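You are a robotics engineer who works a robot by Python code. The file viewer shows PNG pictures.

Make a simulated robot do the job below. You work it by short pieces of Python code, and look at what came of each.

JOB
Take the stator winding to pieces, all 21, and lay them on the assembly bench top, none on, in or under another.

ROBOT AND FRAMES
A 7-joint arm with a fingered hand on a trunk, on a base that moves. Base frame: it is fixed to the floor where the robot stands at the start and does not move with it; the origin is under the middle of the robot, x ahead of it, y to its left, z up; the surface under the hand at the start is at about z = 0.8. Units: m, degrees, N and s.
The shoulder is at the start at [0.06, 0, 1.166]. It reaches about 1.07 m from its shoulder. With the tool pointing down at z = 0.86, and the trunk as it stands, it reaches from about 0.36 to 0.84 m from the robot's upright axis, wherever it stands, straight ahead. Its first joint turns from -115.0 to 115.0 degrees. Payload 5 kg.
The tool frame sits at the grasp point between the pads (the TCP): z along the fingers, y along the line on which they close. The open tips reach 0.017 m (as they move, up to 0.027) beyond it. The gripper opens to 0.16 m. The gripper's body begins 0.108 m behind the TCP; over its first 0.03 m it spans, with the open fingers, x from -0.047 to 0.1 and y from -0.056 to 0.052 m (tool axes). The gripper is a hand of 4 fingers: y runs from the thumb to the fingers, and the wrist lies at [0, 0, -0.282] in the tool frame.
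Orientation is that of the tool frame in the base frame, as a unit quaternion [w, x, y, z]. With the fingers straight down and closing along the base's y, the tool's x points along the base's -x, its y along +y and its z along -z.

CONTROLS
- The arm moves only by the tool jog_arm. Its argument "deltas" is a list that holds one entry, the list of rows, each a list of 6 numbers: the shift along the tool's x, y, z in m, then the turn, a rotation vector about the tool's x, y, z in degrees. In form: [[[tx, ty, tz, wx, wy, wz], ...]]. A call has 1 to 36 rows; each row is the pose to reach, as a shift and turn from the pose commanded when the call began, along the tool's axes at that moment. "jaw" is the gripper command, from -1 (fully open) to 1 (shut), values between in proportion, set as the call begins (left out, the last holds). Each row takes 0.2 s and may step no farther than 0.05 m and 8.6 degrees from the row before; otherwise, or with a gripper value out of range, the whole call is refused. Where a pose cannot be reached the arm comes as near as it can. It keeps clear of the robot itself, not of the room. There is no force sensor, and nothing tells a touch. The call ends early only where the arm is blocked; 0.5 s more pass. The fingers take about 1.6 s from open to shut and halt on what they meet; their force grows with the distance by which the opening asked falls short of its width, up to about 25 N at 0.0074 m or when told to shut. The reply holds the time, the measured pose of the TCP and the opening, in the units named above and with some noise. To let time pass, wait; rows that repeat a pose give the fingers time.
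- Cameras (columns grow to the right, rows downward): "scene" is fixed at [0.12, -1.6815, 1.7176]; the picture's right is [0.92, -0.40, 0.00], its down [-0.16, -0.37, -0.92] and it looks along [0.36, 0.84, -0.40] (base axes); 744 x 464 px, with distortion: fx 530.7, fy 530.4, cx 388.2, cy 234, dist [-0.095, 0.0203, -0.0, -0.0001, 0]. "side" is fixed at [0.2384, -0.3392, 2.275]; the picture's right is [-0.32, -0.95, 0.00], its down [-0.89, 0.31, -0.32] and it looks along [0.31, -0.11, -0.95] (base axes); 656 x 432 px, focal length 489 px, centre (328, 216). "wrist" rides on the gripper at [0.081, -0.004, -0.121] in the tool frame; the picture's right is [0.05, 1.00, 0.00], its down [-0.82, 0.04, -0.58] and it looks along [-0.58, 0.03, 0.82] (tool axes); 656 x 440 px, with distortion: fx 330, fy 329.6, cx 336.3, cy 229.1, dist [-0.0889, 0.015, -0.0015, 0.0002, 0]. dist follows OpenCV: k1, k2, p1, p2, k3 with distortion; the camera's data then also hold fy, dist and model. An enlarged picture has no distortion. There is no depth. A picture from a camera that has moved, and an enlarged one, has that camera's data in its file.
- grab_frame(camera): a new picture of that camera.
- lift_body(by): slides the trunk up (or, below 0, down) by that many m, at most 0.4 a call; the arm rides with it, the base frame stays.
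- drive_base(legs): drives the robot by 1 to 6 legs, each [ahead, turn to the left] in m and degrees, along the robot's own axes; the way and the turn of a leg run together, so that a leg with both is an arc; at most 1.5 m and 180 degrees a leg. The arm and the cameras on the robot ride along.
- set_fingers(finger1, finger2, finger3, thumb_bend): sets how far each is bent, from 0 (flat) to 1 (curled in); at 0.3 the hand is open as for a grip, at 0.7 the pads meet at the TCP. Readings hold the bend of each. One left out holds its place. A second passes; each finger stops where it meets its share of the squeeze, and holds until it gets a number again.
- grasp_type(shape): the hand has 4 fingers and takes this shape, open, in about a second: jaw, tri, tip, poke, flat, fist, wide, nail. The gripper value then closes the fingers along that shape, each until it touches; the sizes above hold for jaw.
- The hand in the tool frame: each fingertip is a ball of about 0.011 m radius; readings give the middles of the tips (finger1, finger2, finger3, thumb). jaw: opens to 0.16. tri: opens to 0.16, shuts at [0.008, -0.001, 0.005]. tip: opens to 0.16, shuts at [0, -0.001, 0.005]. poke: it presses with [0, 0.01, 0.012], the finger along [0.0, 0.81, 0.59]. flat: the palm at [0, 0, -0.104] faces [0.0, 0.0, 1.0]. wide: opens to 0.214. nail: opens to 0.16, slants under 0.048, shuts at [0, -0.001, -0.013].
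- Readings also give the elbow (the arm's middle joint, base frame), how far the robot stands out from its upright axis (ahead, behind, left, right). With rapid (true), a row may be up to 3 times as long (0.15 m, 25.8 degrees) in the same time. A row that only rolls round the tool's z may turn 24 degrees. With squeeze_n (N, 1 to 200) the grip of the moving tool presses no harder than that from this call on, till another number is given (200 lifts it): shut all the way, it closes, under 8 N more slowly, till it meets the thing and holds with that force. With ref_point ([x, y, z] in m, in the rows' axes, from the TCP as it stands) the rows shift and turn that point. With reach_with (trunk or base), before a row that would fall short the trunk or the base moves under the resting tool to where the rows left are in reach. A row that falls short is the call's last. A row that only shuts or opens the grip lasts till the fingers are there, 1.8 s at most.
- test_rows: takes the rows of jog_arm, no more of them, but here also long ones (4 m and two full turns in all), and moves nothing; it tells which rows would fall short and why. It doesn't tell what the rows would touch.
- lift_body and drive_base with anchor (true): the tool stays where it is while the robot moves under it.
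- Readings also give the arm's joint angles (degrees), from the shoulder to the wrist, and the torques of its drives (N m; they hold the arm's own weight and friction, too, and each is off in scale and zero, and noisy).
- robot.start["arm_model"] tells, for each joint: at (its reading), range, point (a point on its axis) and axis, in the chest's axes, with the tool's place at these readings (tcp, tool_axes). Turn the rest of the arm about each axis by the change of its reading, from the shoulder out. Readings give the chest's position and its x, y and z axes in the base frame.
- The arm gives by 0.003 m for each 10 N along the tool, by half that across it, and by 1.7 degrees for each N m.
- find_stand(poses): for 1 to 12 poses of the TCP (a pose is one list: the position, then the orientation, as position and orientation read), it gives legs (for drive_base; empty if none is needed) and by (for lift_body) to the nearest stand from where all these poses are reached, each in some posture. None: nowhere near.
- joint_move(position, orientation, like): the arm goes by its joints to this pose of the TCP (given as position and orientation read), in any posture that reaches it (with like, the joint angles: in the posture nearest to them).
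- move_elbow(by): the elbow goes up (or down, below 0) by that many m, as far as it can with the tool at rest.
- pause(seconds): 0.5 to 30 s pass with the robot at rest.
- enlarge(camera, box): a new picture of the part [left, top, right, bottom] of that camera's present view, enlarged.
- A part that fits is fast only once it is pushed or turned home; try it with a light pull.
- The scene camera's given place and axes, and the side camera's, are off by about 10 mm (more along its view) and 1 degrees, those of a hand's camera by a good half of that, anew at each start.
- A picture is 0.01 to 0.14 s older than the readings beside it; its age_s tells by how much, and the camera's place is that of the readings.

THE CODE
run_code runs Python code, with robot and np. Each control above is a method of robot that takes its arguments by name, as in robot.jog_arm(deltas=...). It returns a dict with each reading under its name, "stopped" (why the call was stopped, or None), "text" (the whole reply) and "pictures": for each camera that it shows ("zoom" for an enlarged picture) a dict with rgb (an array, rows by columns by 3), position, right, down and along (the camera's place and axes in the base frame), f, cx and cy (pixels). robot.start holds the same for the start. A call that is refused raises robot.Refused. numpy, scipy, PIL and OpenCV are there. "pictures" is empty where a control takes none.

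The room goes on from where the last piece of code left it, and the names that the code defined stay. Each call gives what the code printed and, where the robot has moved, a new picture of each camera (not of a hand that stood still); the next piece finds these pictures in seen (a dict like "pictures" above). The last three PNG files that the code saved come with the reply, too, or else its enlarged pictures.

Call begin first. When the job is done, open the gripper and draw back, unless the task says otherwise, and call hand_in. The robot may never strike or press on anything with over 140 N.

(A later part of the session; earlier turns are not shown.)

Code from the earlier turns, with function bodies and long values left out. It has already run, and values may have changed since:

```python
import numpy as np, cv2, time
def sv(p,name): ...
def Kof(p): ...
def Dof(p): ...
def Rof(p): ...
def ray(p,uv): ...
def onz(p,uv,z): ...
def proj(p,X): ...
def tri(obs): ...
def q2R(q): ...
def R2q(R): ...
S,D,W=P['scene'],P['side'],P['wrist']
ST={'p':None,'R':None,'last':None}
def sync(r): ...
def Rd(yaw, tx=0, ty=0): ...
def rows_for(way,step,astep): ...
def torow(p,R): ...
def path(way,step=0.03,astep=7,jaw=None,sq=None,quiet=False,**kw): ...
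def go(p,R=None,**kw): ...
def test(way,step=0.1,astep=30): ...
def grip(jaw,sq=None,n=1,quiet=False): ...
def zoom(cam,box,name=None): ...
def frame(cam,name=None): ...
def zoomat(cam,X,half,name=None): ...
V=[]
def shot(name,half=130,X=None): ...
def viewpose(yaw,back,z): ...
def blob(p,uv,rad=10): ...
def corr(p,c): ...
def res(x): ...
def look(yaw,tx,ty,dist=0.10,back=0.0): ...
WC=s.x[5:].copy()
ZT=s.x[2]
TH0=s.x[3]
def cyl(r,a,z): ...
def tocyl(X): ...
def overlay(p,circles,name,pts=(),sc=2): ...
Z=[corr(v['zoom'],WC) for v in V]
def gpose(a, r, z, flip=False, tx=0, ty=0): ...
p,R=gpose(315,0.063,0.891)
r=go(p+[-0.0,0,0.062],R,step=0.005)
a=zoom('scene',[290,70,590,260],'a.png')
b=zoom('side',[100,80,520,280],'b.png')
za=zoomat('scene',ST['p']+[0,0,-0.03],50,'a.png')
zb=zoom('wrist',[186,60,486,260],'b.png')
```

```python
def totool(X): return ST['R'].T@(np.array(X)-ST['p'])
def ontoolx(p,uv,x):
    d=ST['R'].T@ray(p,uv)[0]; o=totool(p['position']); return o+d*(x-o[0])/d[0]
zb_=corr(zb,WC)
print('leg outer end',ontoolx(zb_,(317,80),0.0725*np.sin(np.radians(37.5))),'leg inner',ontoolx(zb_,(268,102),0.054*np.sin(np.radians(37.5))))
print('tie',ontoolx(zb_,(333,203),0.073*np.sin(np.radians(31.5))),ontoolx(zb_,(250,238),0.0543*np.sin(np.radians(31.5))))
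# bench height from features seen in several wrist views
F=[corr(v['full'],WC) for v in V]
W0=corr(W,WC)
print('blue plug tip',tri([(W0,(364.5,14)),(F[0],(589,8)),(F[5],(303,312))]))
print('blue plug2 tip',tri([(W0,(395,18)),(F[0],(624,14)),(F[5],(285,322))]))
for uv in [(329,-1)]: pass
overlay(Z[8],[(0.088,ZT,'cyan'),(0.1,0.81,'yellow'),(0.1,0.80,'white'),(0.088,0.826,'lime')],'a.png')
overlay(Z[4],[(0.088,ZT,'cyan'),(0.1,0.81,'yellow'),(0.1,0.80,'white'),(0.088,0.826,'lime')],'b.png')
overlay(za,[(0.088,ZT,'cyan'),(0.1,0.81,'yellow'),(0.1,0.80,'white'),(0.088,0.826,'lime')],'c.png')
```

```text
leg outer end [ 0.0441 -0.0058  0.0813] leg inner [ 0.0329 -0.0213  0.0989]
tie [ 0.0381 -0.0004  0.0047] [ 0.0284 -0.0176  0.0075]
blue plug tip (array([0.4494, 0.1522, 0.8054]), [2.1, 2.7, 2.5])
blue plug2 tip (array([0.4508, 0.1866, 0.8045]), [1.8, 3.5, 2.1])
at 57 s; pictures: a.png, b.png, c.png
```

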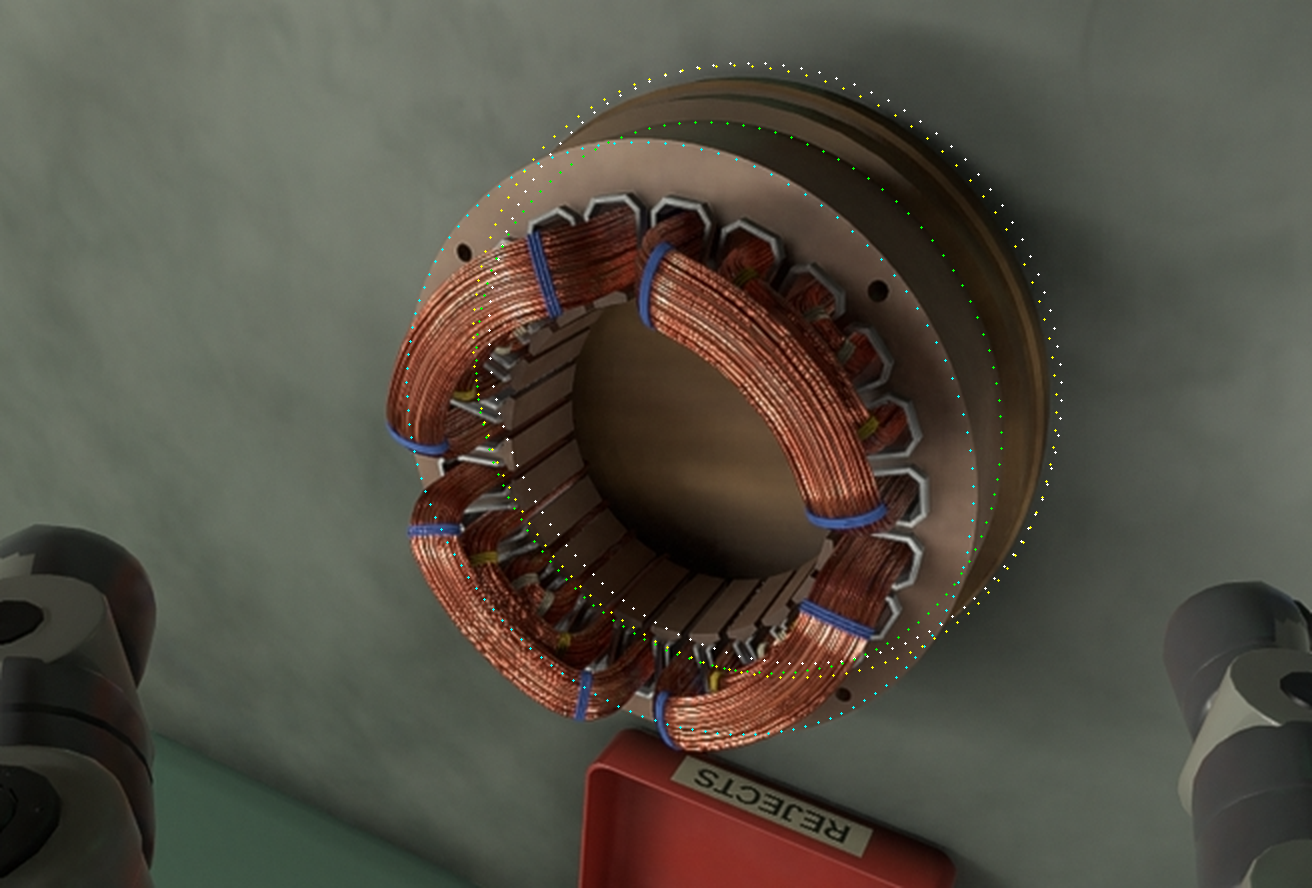

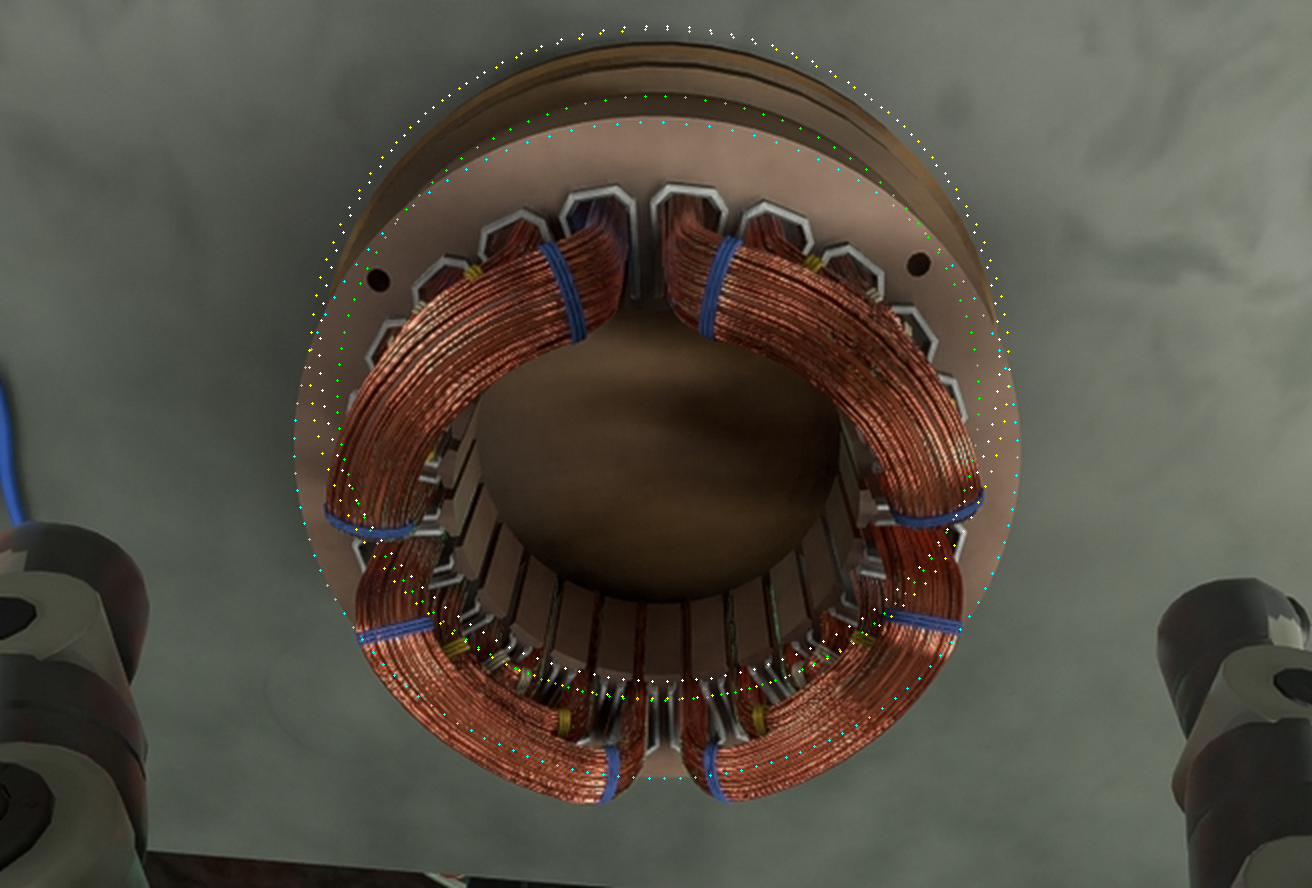

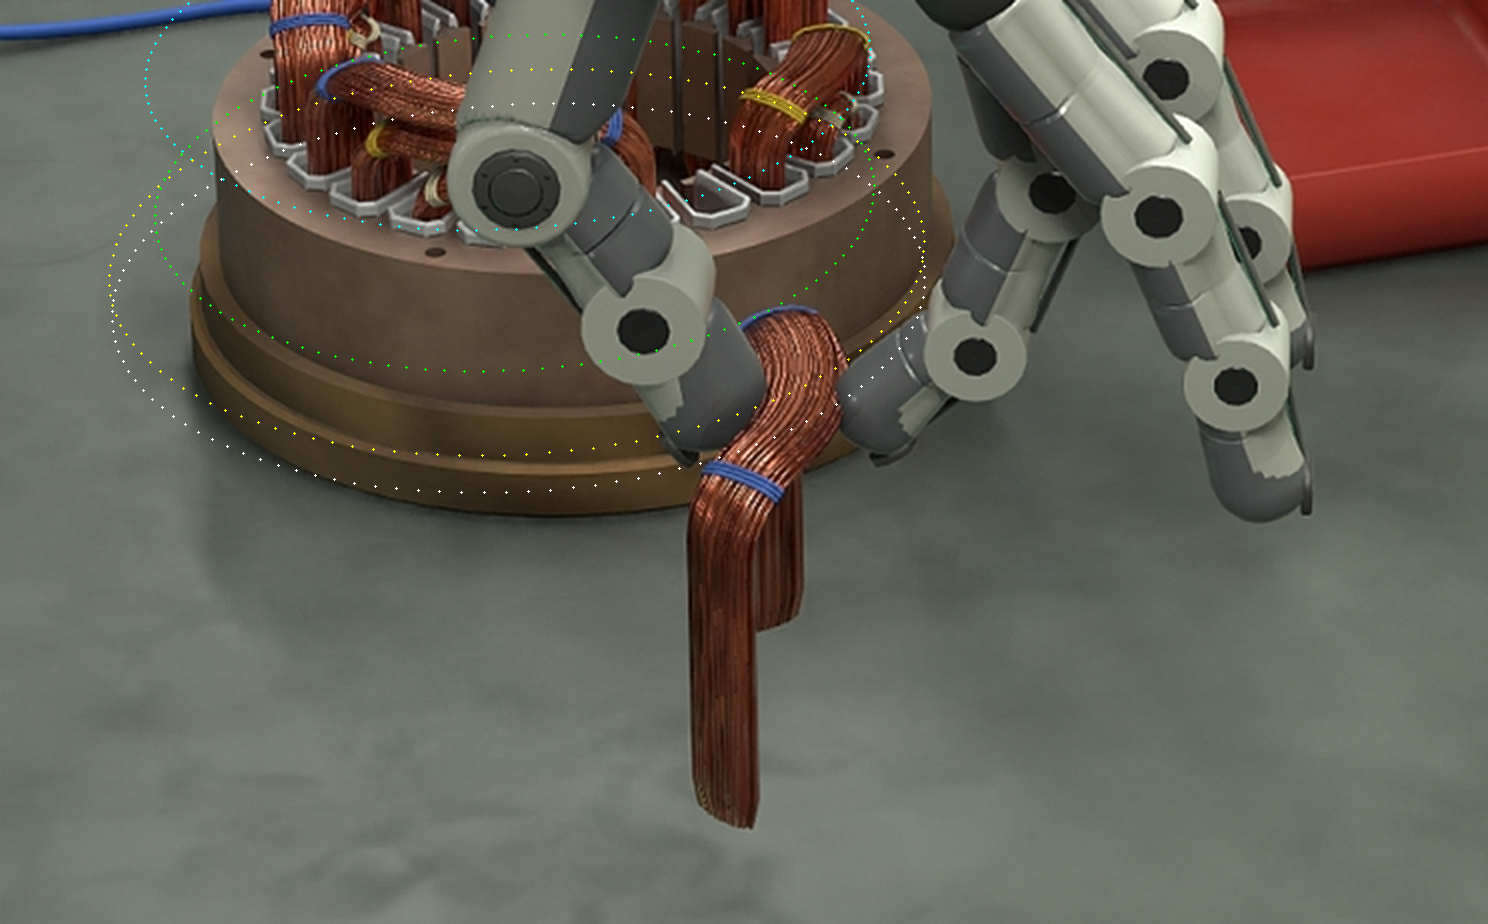

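```python
ZB=0.802
w=corr(frame('wrist'),WC)
print('front edge',onz(w,(60,55),ZB),onz(w,(113,125),ZB),onz(w,(322,418),ZB),'end',onz(w,(440,410),ZB))
def laypose(end,yaw,t,tip):
    # pose that puts the tool point tip (y,z) at the world point end, tilted by t with the thumb below
    R=Rd(yaw,-t,0); return np.array(end)-R@np.array([0,tip[0],tip[1]]),R
for t in (0,30,60):
    pp,RR=laypose([0.76,-0.63,ZB+0.02],-105,t,(-0.021,0.079)); print(t,pp,RR[:,1],RR[:,2],'wrist',pp-0.282*RR[:,2])
test([(np.array([0.62,-0.5,0.92]),Rd(-105,-30)),(pp,RR),laypose([0.76,-0.63,ZB],-105,60,(-0.021,0.079)),(np.array([0.675,-0.61,0.84]),Rd(-105,-45))])
```

```text
front edge [ 0.3728 -0.2224  0.802 ] [ 0.3755 -0.2861  0.802 ] [ 0.3457 -0.8538  0.802 ] end [ 0.5562 -0.8986  0.802 ]
0 [ 0.7803 -0.6354  0.901 ] [ 0.9659 -0.2588  0.    ] [ 0.  0. -1.] wrist [ 0.7803 -0.6354  1.183 ]
30 [ 0.7394 -0.6245  0.9009] [ 0.8365 -0.2241  0.5   ] [ 0.483  -0.1294 -0.866 ] wrist [ 0.6032 -0.588   1.1451]
60 [ 0.7041 -0.615   0.8797] [ 0.483  -0.1294  0.866 ] [ 0.8365 -0.2241 -0.5   ] wrist [ 0.4682 -0.5518  1.0207]
every row is in reach
fingertips at the last pose, as now bent (base frame): [[0.75, -0.599, 0.903], [0.689, -0.614, 0.846], [0.734, -0.657, 0.903], [0.663, -0.607, 0.822]]
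at 57 s; pictures: scene, wrist, side
```

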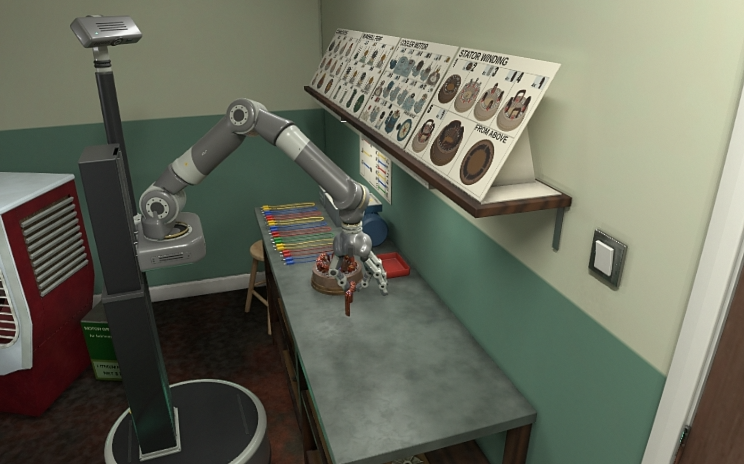

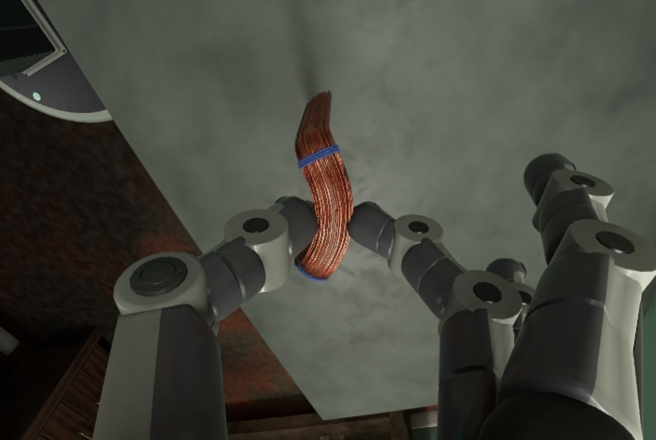

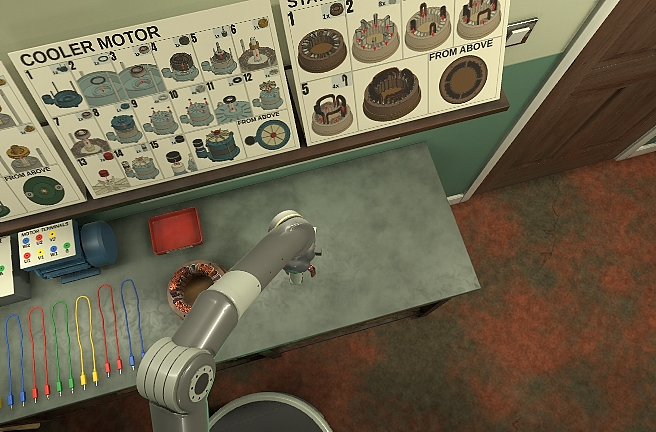

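```python
TIP=(-0.021,0.079)
E=np.array([0.77,-0.63,ZB]); YW=-105
path([(np.array([0.62,-0.5,0.915]),Rd(YW,-25)),laypose(E+[0,0,0.02],YW,60,TIP)],step=0.02,astep=4)
go(*laypose(E+[0,0,0.005],YW,60,TIP),step=0.004)
za=zoomat('scene',ST['p']+[0,0,-0.01],70,'a.png'); zb=zoom('wrist',[186,60,486,260],'b.png');
```

```text
at [ 0.7168 -0.6128  0.8803] err mm [2.7 2.2 0.6] 0.44 deg w 0.015 j [73.3, 77.5, 41.0, 62.8, 50.1, 14.0, -115.1]
at [ 0.7149 -0.6145  0.8635] err mm [ 0.8  0.5 -1.2] 0.28 deg w 0.0152 j [73.4, 79.9, 42.0, 61.4, 49.5, 13.8, -116.3]
at 63 s; pictures: scene, wrist, side, a.png, b.png
```

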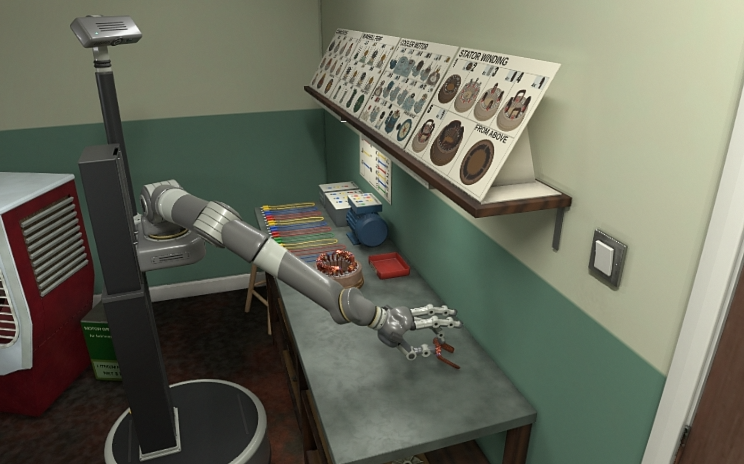

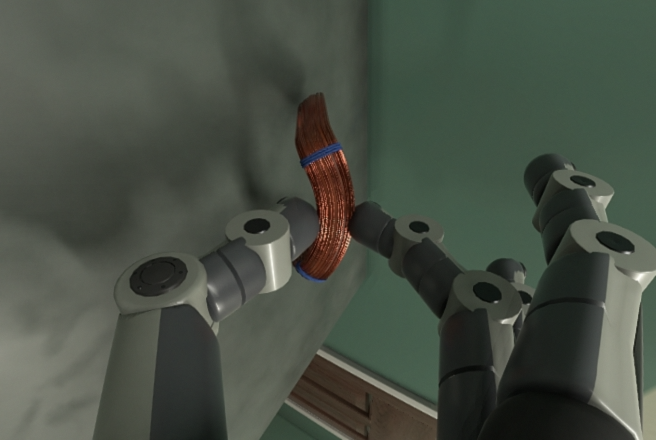

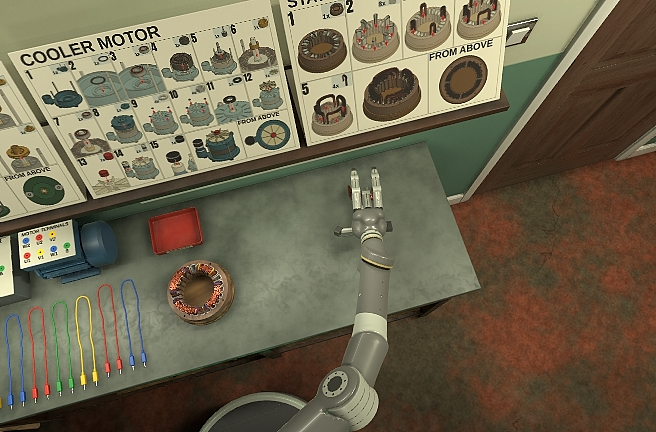

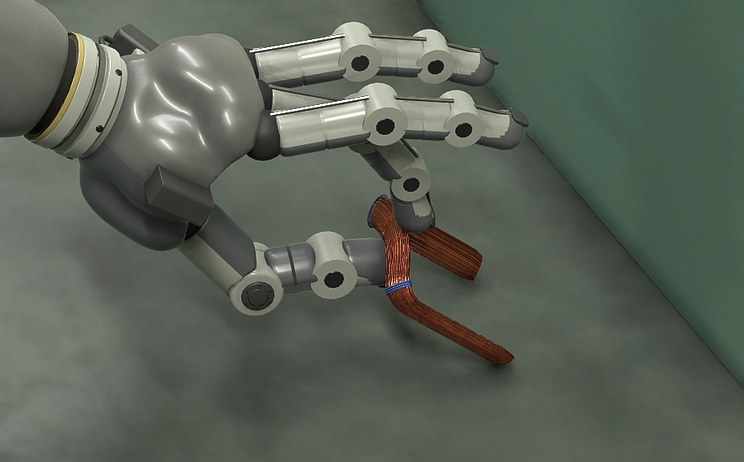

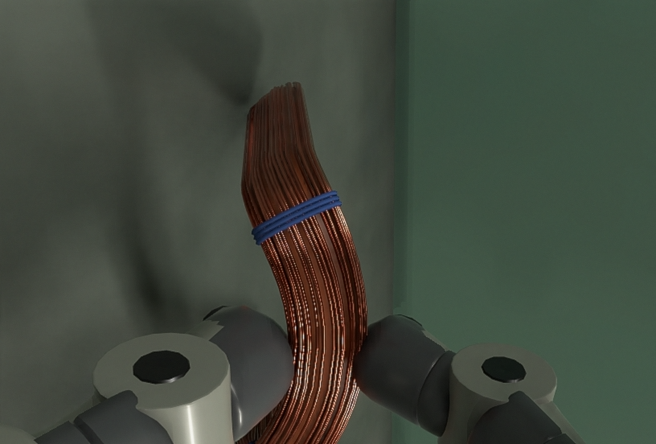

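```python
go(*laypose(E+[0,0,-0.005],YW,60,TIP),step=0.003)
ims=[zoomat('scene',ST['p']+[0,0,-0.01],45)['rgb'],zoom('wrist',[186,60,486,260])['rgb']]
grip(0.68)
ims+=[zoomat('scene',ST['p']+[0,0,-0.01],45)['rgb'],zoom('wrist',[186,60,486,260])['rgb']]
def mosaic(ims,name,cols=2,w=656,h=430):
    ims=[cv2.resize(np.asarray(i['rgb'] if isinstance(i,dict) else i),(w,h),interpolation=cv2.INTER_AREA) for i in ims]
    while len(ims)%cols: ims.append(np.zeros_like(ims[0]))
    sv(np.vstack([np.hstack(ims[i:i+cols]) for i in range(0,len(ims),cols)]),name)
mosaic(ims,'a.png')
```

```text
at [ 0.713  -0.6138  0.8555] err mm [-1.1  1.2  0.8] 0.34 deg w 0.0162 j [73.9, 81.3, 43.1, 61.0, 49.2, 13.4, -117.6]
grip w 0.0269 bend [0.1, 0.64, 0.1, 0.63] tips [[0.0305, 0.1153, -0.0083], [0.0006, 0.0236, 0.0068], [-0.03, 0.1144, -0.0084], [0.0, -0.0254, 0.004]] pos [0.7143, -0.6137, 0.8536] None
at 65 s; pictures: scene, wrist, side, a.png
```

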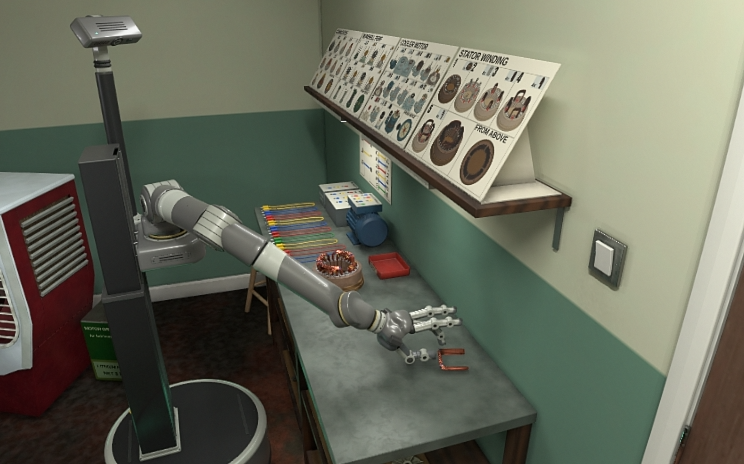

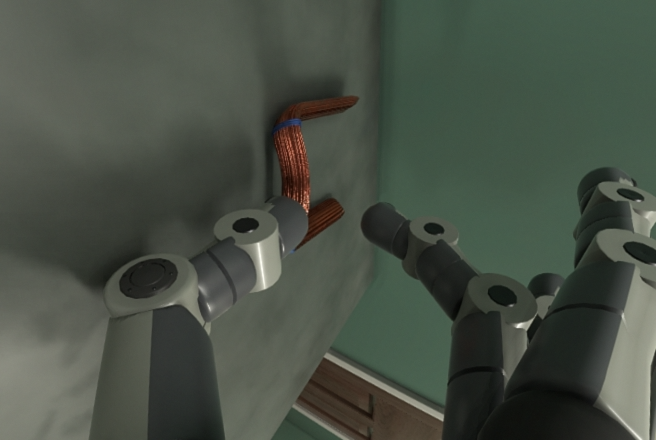

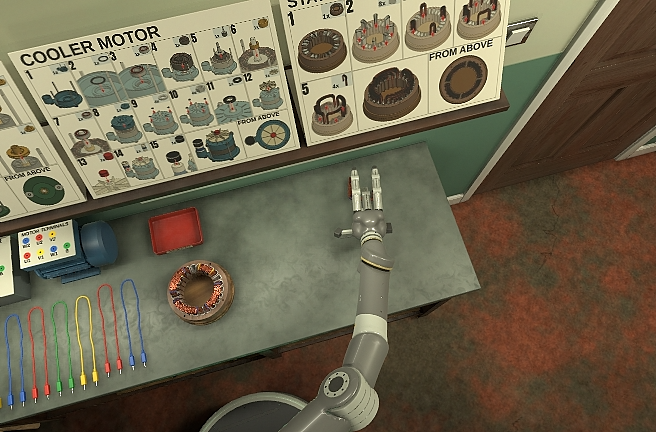

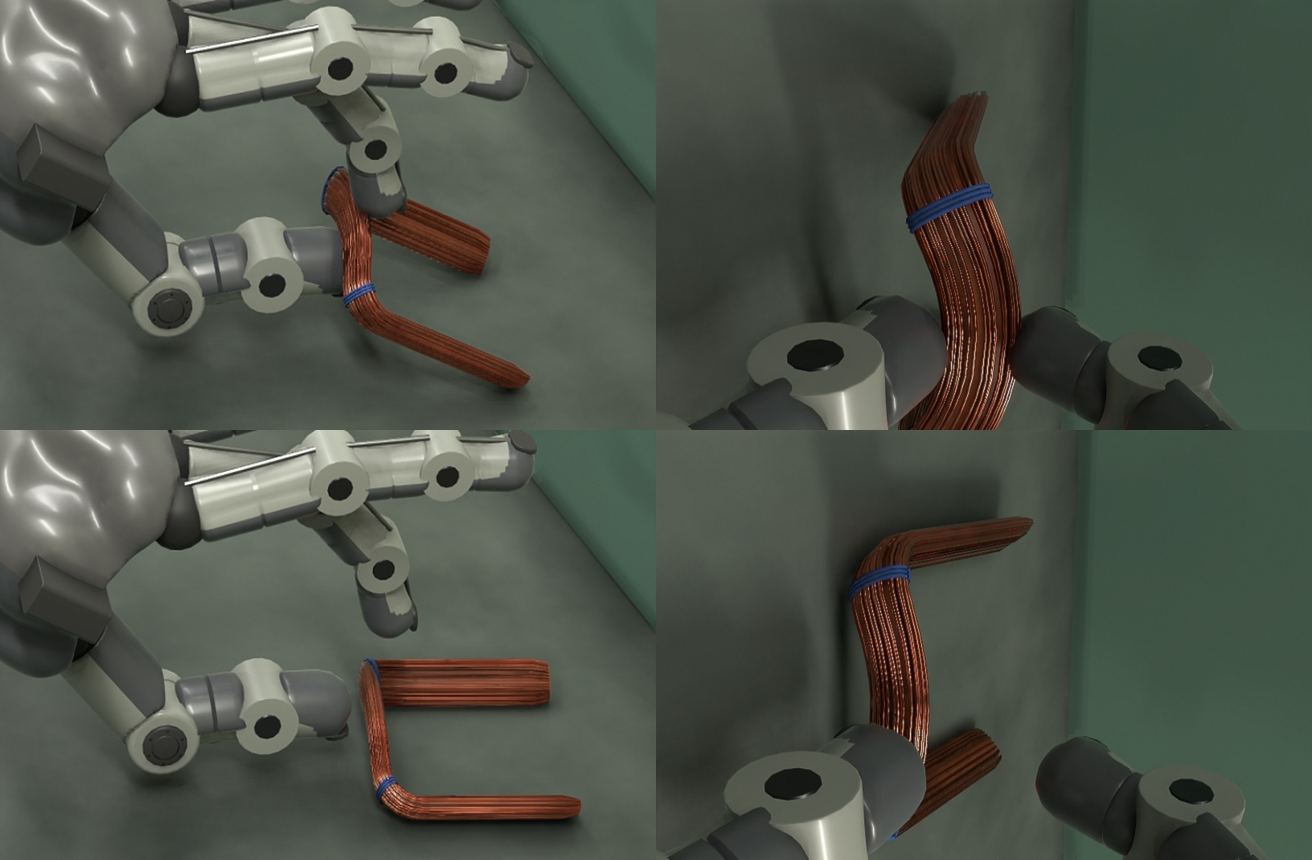

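```python
def retreat(yaw):
    p0,R0=ST['p'],ST['R']; h=np.array([np.cos(np.radians(yaw+90)),np.sin(np.radians(yaw+90)),0])
    p1=p0-h*0.02+[0,0,0.004]; p2=p1-h*0.02+[0,0,0.05]
    path([(p1,R0,0.006),(p2,R0,0.02)],quiet=True)
HOME=np.array([0.58,-0.26,0.975])
def home(yaw=-110,**k): return path([(HOME,Rd(yaw))],step=0.025,astep=5,**k)
def yaw_now():
    y=ST['R'][:,1]; a=np.degrees(np.arctan2(y[1],y[0]))-90
    return (a+280)%360-280
def swing(p,yaw,step=0.025,astep=7,**k):
    # upright hand: go to p while turning by the unwrapped yaw difference
    y0=yaw_now(); p0=ST['p']; n=int(abs(yaw-y0)//90)+1
    return path([(p0+(np.array(p)-p0)*i/n,Rd(y0+(yaw-y0)*i/n)) for i in range(1,n+1)],step=step,astep=astep,**k)
def gyaw(a,flip=False): return (a+TH0-90+(180 if flip else 0)+280)%360-280
def approach(a,r,z,jaw=0.5,flip=False,zt=0.955):
    p,R=gpose(a,r,z,flip)
    swing([p[0],p[1],zt],gyaw(a,flip),jaw=jaw,sq=15,quiet=True)
    path([(p+[0,0,0.02],R,0.015),(p,R,0.005),(p,R)])
    return p,R
retreat(YW); path([(np.array([0.62,-0.5,0.93]),Rd(YW,-25))],step=0.025,astep=5); r=home(); print(r['elbow'])
p,R=approach(225,0.063,0.891)
mosaic([zoom('wrist',[186,110,486,310]),zoomat('scene',p,50)],'a.png')
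```

```text
at [ 0.6178 -0.5026  0.929 ] err mm [-2.2 -2.6 -1. ] 0.15 deg w 0.0267 j [40.0, 48.4, -10.3, 80.3, 26.4, 40.6, -68.5]
at [ 0.583  -0.2594  0.9742] err mm [ 3.   0.6 -0.8] 0.24 deg w 0.0267 j [6.6, 36.5, -27.1, 94.1, 2.3, 63.4, -37.9]
[0.3145, -0.0469, 1.4543]
at [ 0.561  -0.1065  0.8967] err mm [-1.3 -0.1  0.7] 0.13 deg w 0.0411 j [-28.0, 45.7, -51.1, 109.9, 32.8, 56.7, 66.5]
at 77 s; pictures: scene, wrist, side, a.png
```

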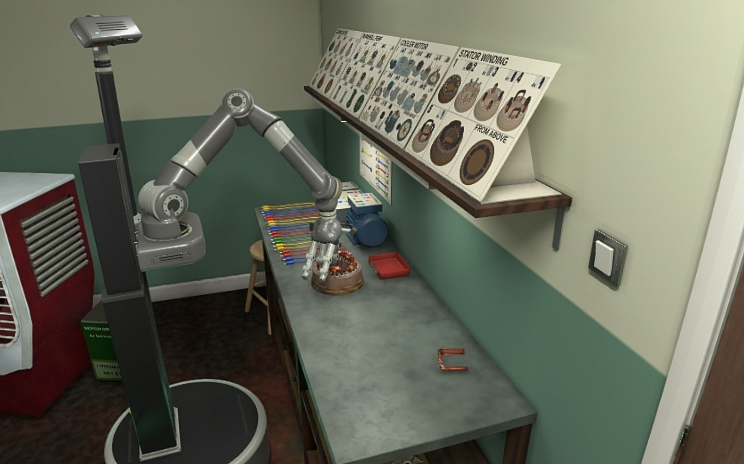

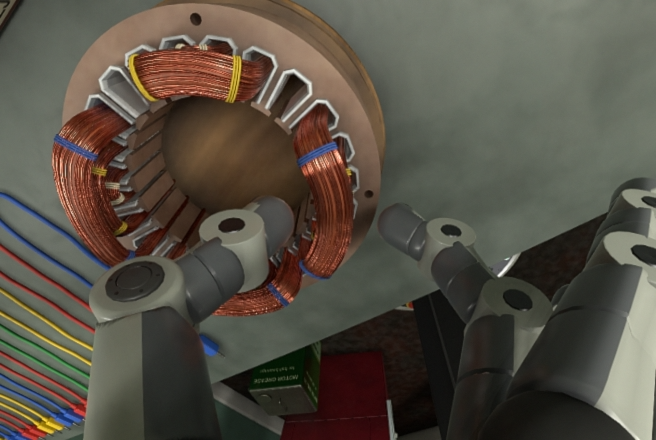

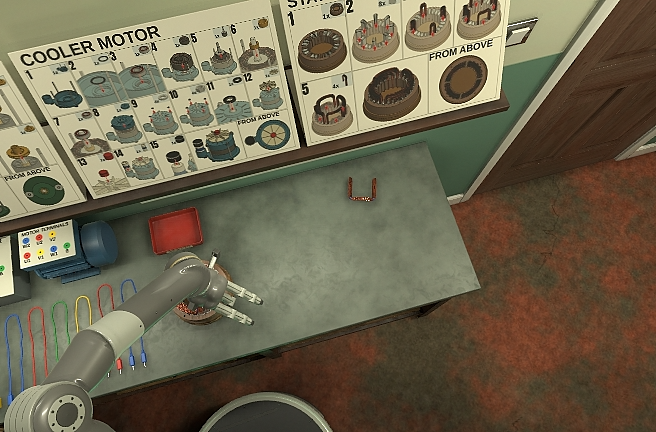

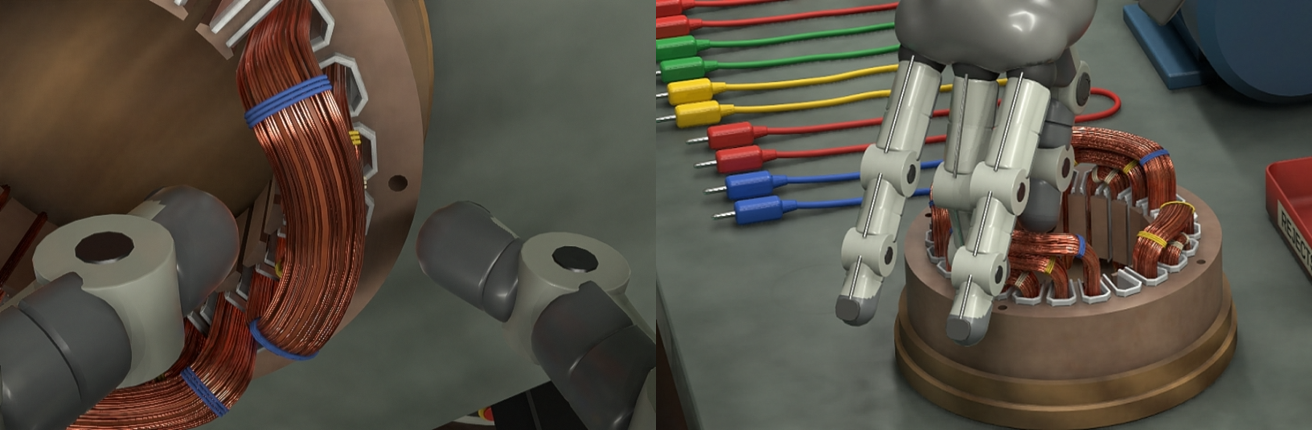

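```python
def pull(p,R,h,sq=12,wmin=0.010):
    r=grip(1,sq=sq,quiet=True); print('held width',r['width'])
    assert r['width']>wmin
    r=path([(p+[0,0,0.012],R,0.003),(p+[0,0,0.06],R,0.006),(p+[0,0,h],R,0.01)])
    assert r['width']>wmin
    return r
pull(p,R,0.09)
mosaic([zoom('wrist',[186,60,486,260]),zoomat('scene',p+[0,0,0.02],55)],'a.png')
```

```text
held width 0.0165
at [ 0.5642 -0.1069  0.9852] err mm [ 1.9 -0.5 -0.8] 0.13 deg w 0.0154 j [-33.2, 38.6, -58.9, 107.7, 21.3, 66.7, 69.2]
at 82 s; pictures: scene, wrist, side, a.png
```

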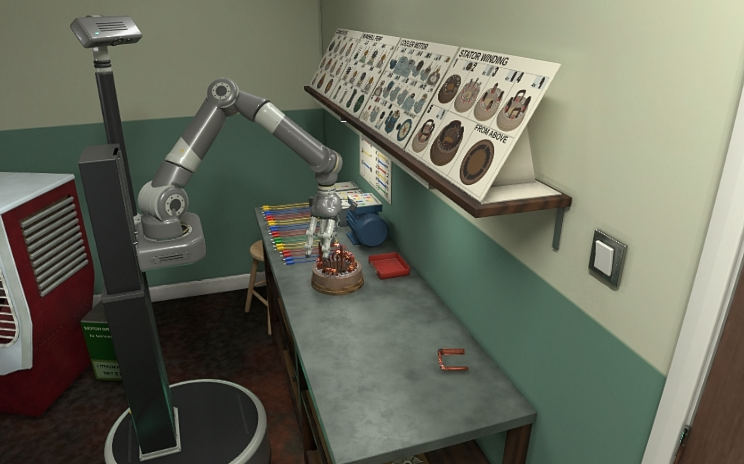

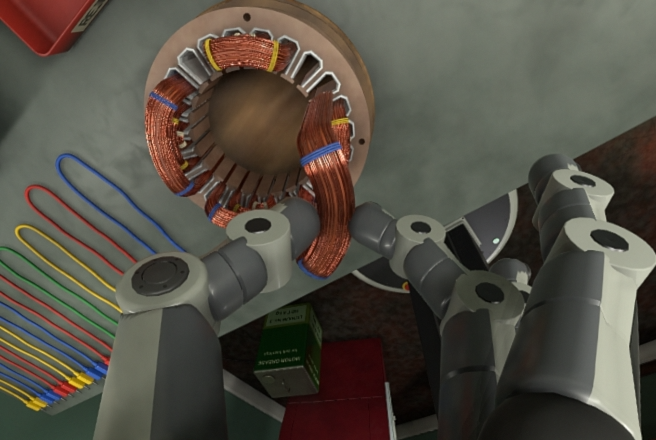

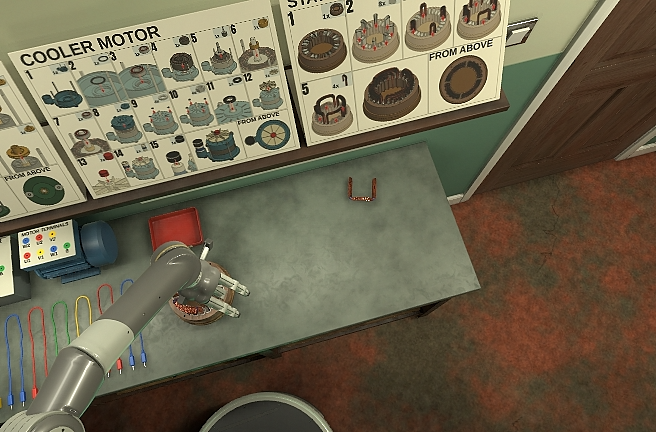

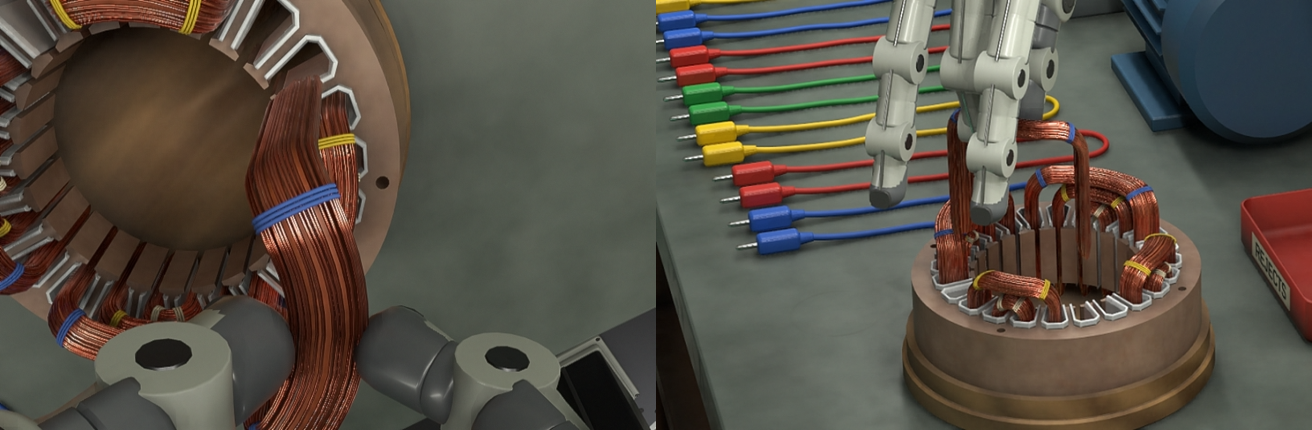

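```python
print(onz(D,[(349,178),(375,178),(350,199),(374,199)],0.81))
def lay(E,yaw,tip,t=60,extra=0.010,op=0.68,pics=True):
    E=np.array([E[0],E[1],ZB]); 
    p1,R1=laypose(E+[0,0,0.025],yaw,t,tip)
    mid=(ST['p']+p1)/2; mid[2]=0.93
    path([(mid,Rd(yaw,-22)),(p1,R1)],step=0.02,astep=4,quiet=True)
    path([(*laypose(E+[0,0,0.005],yaw,t,tip),0.006),(*laypose(E-[0,0,extra],yaw,t,tip),0.003)])
    ims=[zoomat('scene',ST['p']+[0,0,-0.01],45),zoom('wrist',[186,60,486,260])]
    grip(op,quiet=True)
    ims+=[zoomat('scene',ST['p']+[0,0,-0.01],45),zoom('wrist',[186,60,486,260])]
    mosaic(ims,'lay.png')
def back(yaw):
    retreat(yaw)
    mid=(ST['p']+HOME)/2; mid[2]=0.945
    path([(mid,Rd(yaw,-22)),(HOME,Rd(-110))],step=0.025,astep=5,quiet=True)
swing(HOME+[0,0,0.008],-110,step=0.02,astep=5)
lay((0.785,-0.515),-100,TIP)
```

```text
[[ 0.815  -0.6096  0.81  ]
 [ 0.7875 -0.6896  0.81  ]
 [ 0.7452 -0.5879  0.81  ]
 [ 0.7201 -0.6607  0.81  ]]
at [ 0.5799 -0.2597  0.9808] err mm [-0.1  0.3 -2.2] 0.12 deg w 0.0154 j [7.1, 35.7, -26.6, 94.0, 1.2, 64.2, -37.6]
at [ 0.7279 -0.5065  0.8488] err mm [-0.1 -1.6 -0.9] 0.31 deg w 0.0093 j [82.0, 85.8, 59.3, 78.6, 34.0, -2.8, -110.1]
at 95 s; pictures: scene, wrist, side, lay.png
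```

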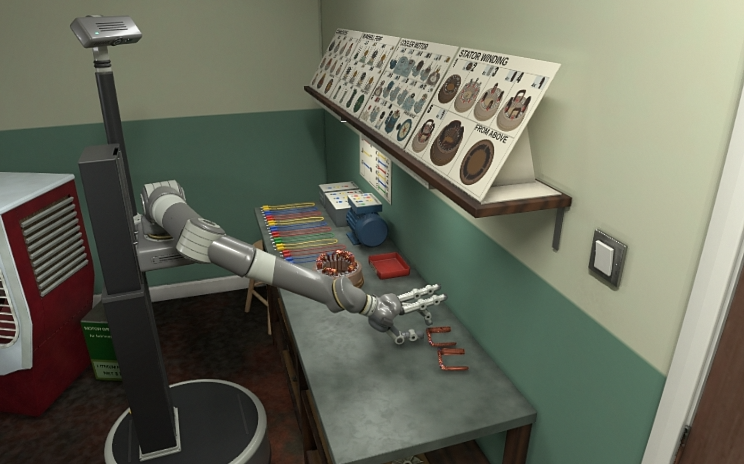

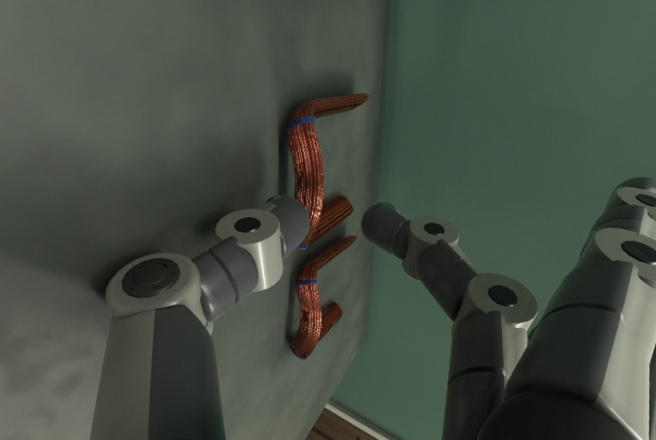

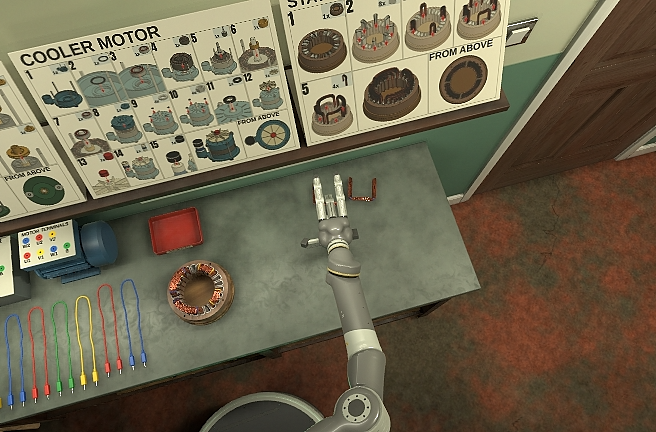

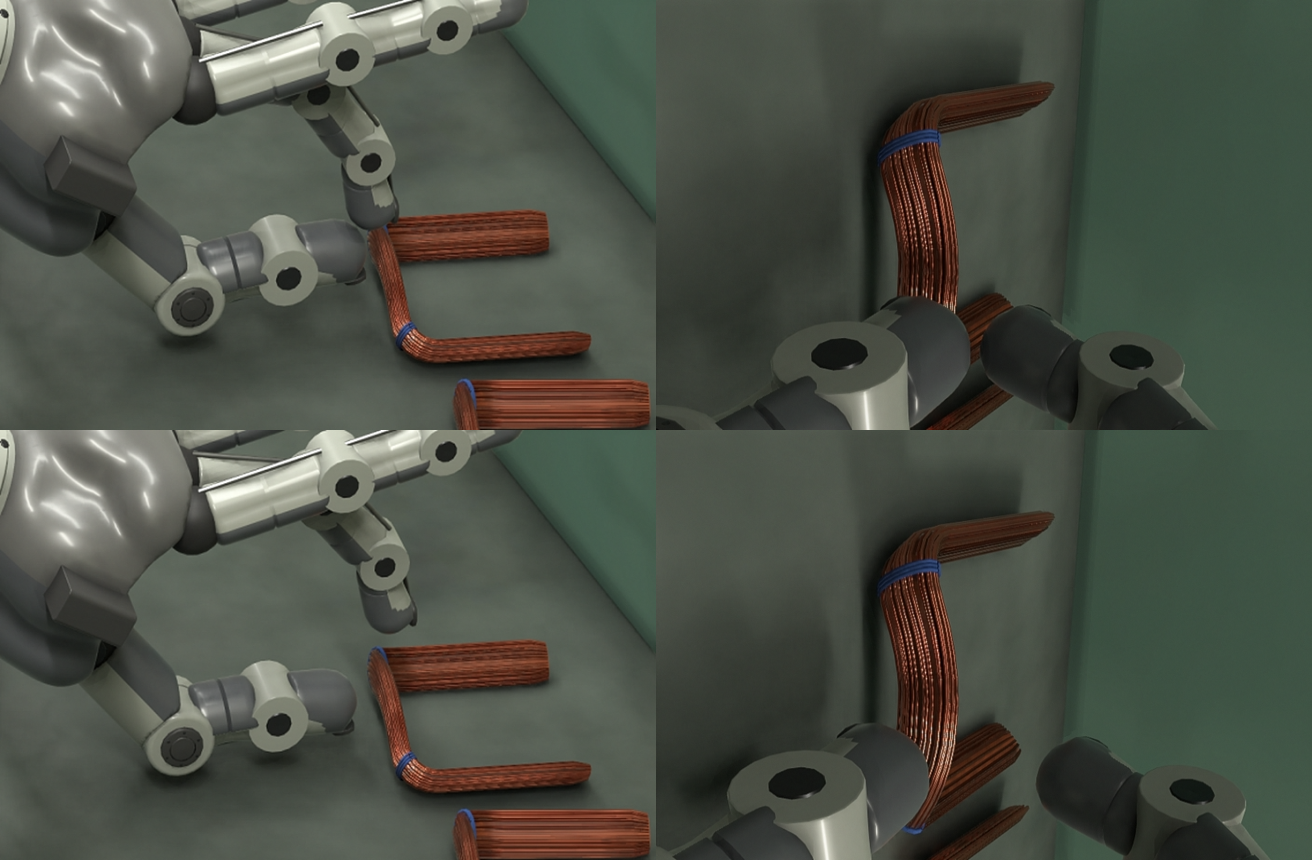

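```python
back(-100)
p,R=approach(45,0.063,0.891)
mosaic([zoom('wrist',[186,110,486,310]),zoomat('scene',p,60)],'a.png')
```

```text
at [ 0.6479 -0.0084  0.8979] err mm [2.  1.  1.9] 0.27 deg w 0.0407 j [-5.4, 41.4, -8.4, 94.6, -6.0, 51.9, -69.3]
at 104 s; pictures: scene, wrist, side, a.png
```

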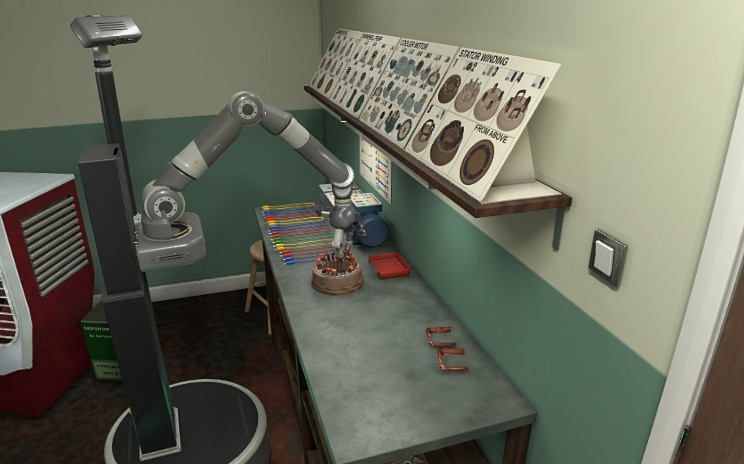

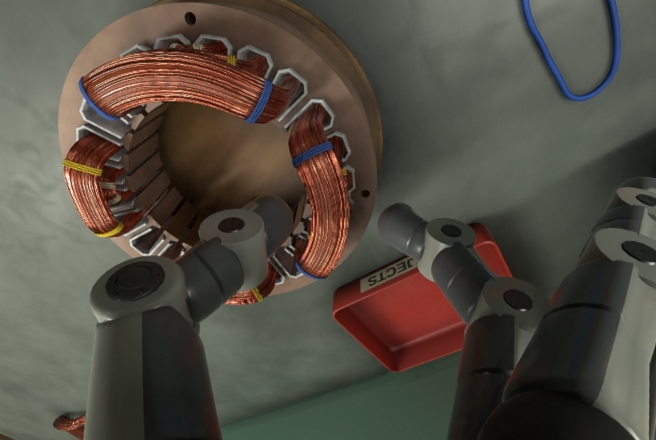

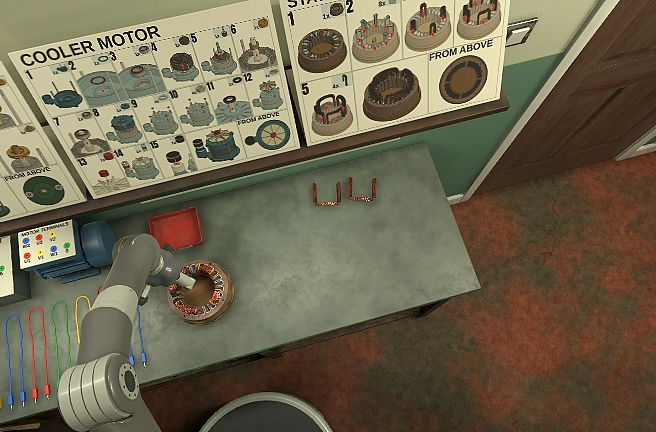

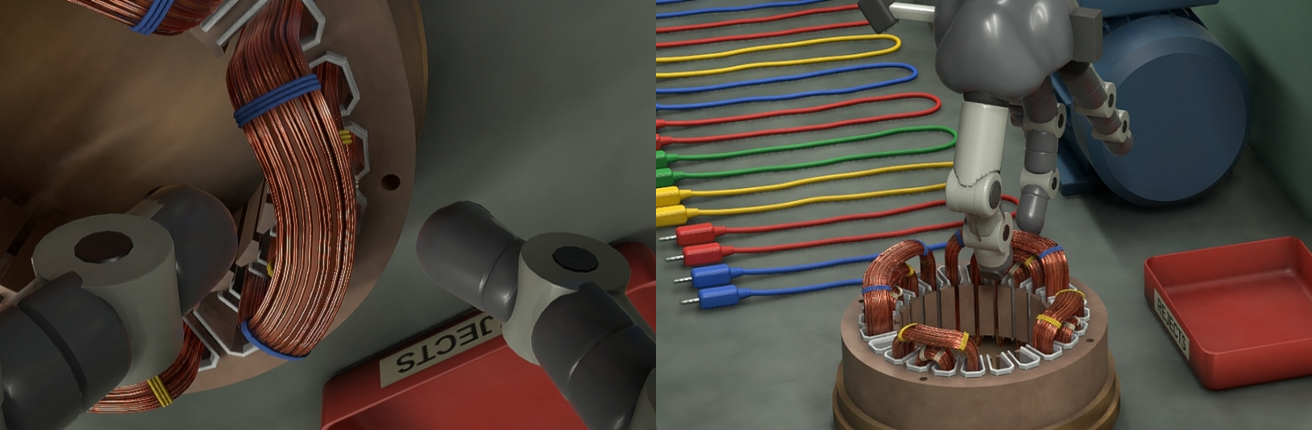

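```python
def settle(p,R,tol=0.0011,n=3):
    for i in range(n):
        e=np.array(ST['last']['position'])-p
        if np.linalg.norm(e)<tol: break
        go(ST['p']-0.8*e,R,quiet=True)
    e=np.array(ST['last']['position'])-p; print('settled, err mm',np.round(e*1000,1),'cmd offset',np.round((ST['p']-p)*1000,1))
    return ST['p'].copy()
pc=settle(p,R)
z1=zoom('wrist',[186,110,486,310])
pull(pc,R,0.088)
mosaic([z1,zoom('wrist',[186,60,486,260]),zoomat('scene',p+[0,0,0.02],55)],'a.png')
```

```text
settled, err mm [ 0.3 -0.4  0.2] cmd offset [-0.9 -1.6  0.2]
held width 0.0163
at [ 0.6458 -0.0111  0.9837] err mm [ 0.8 -0.1 -0.5] 0.25 deg w 0.0163 j [-5.7, 33.6, -9.1, 93.3, -10.8, 62.5, -71.6]
at 111 s; pictures: scene, wrist, side, a.png
```

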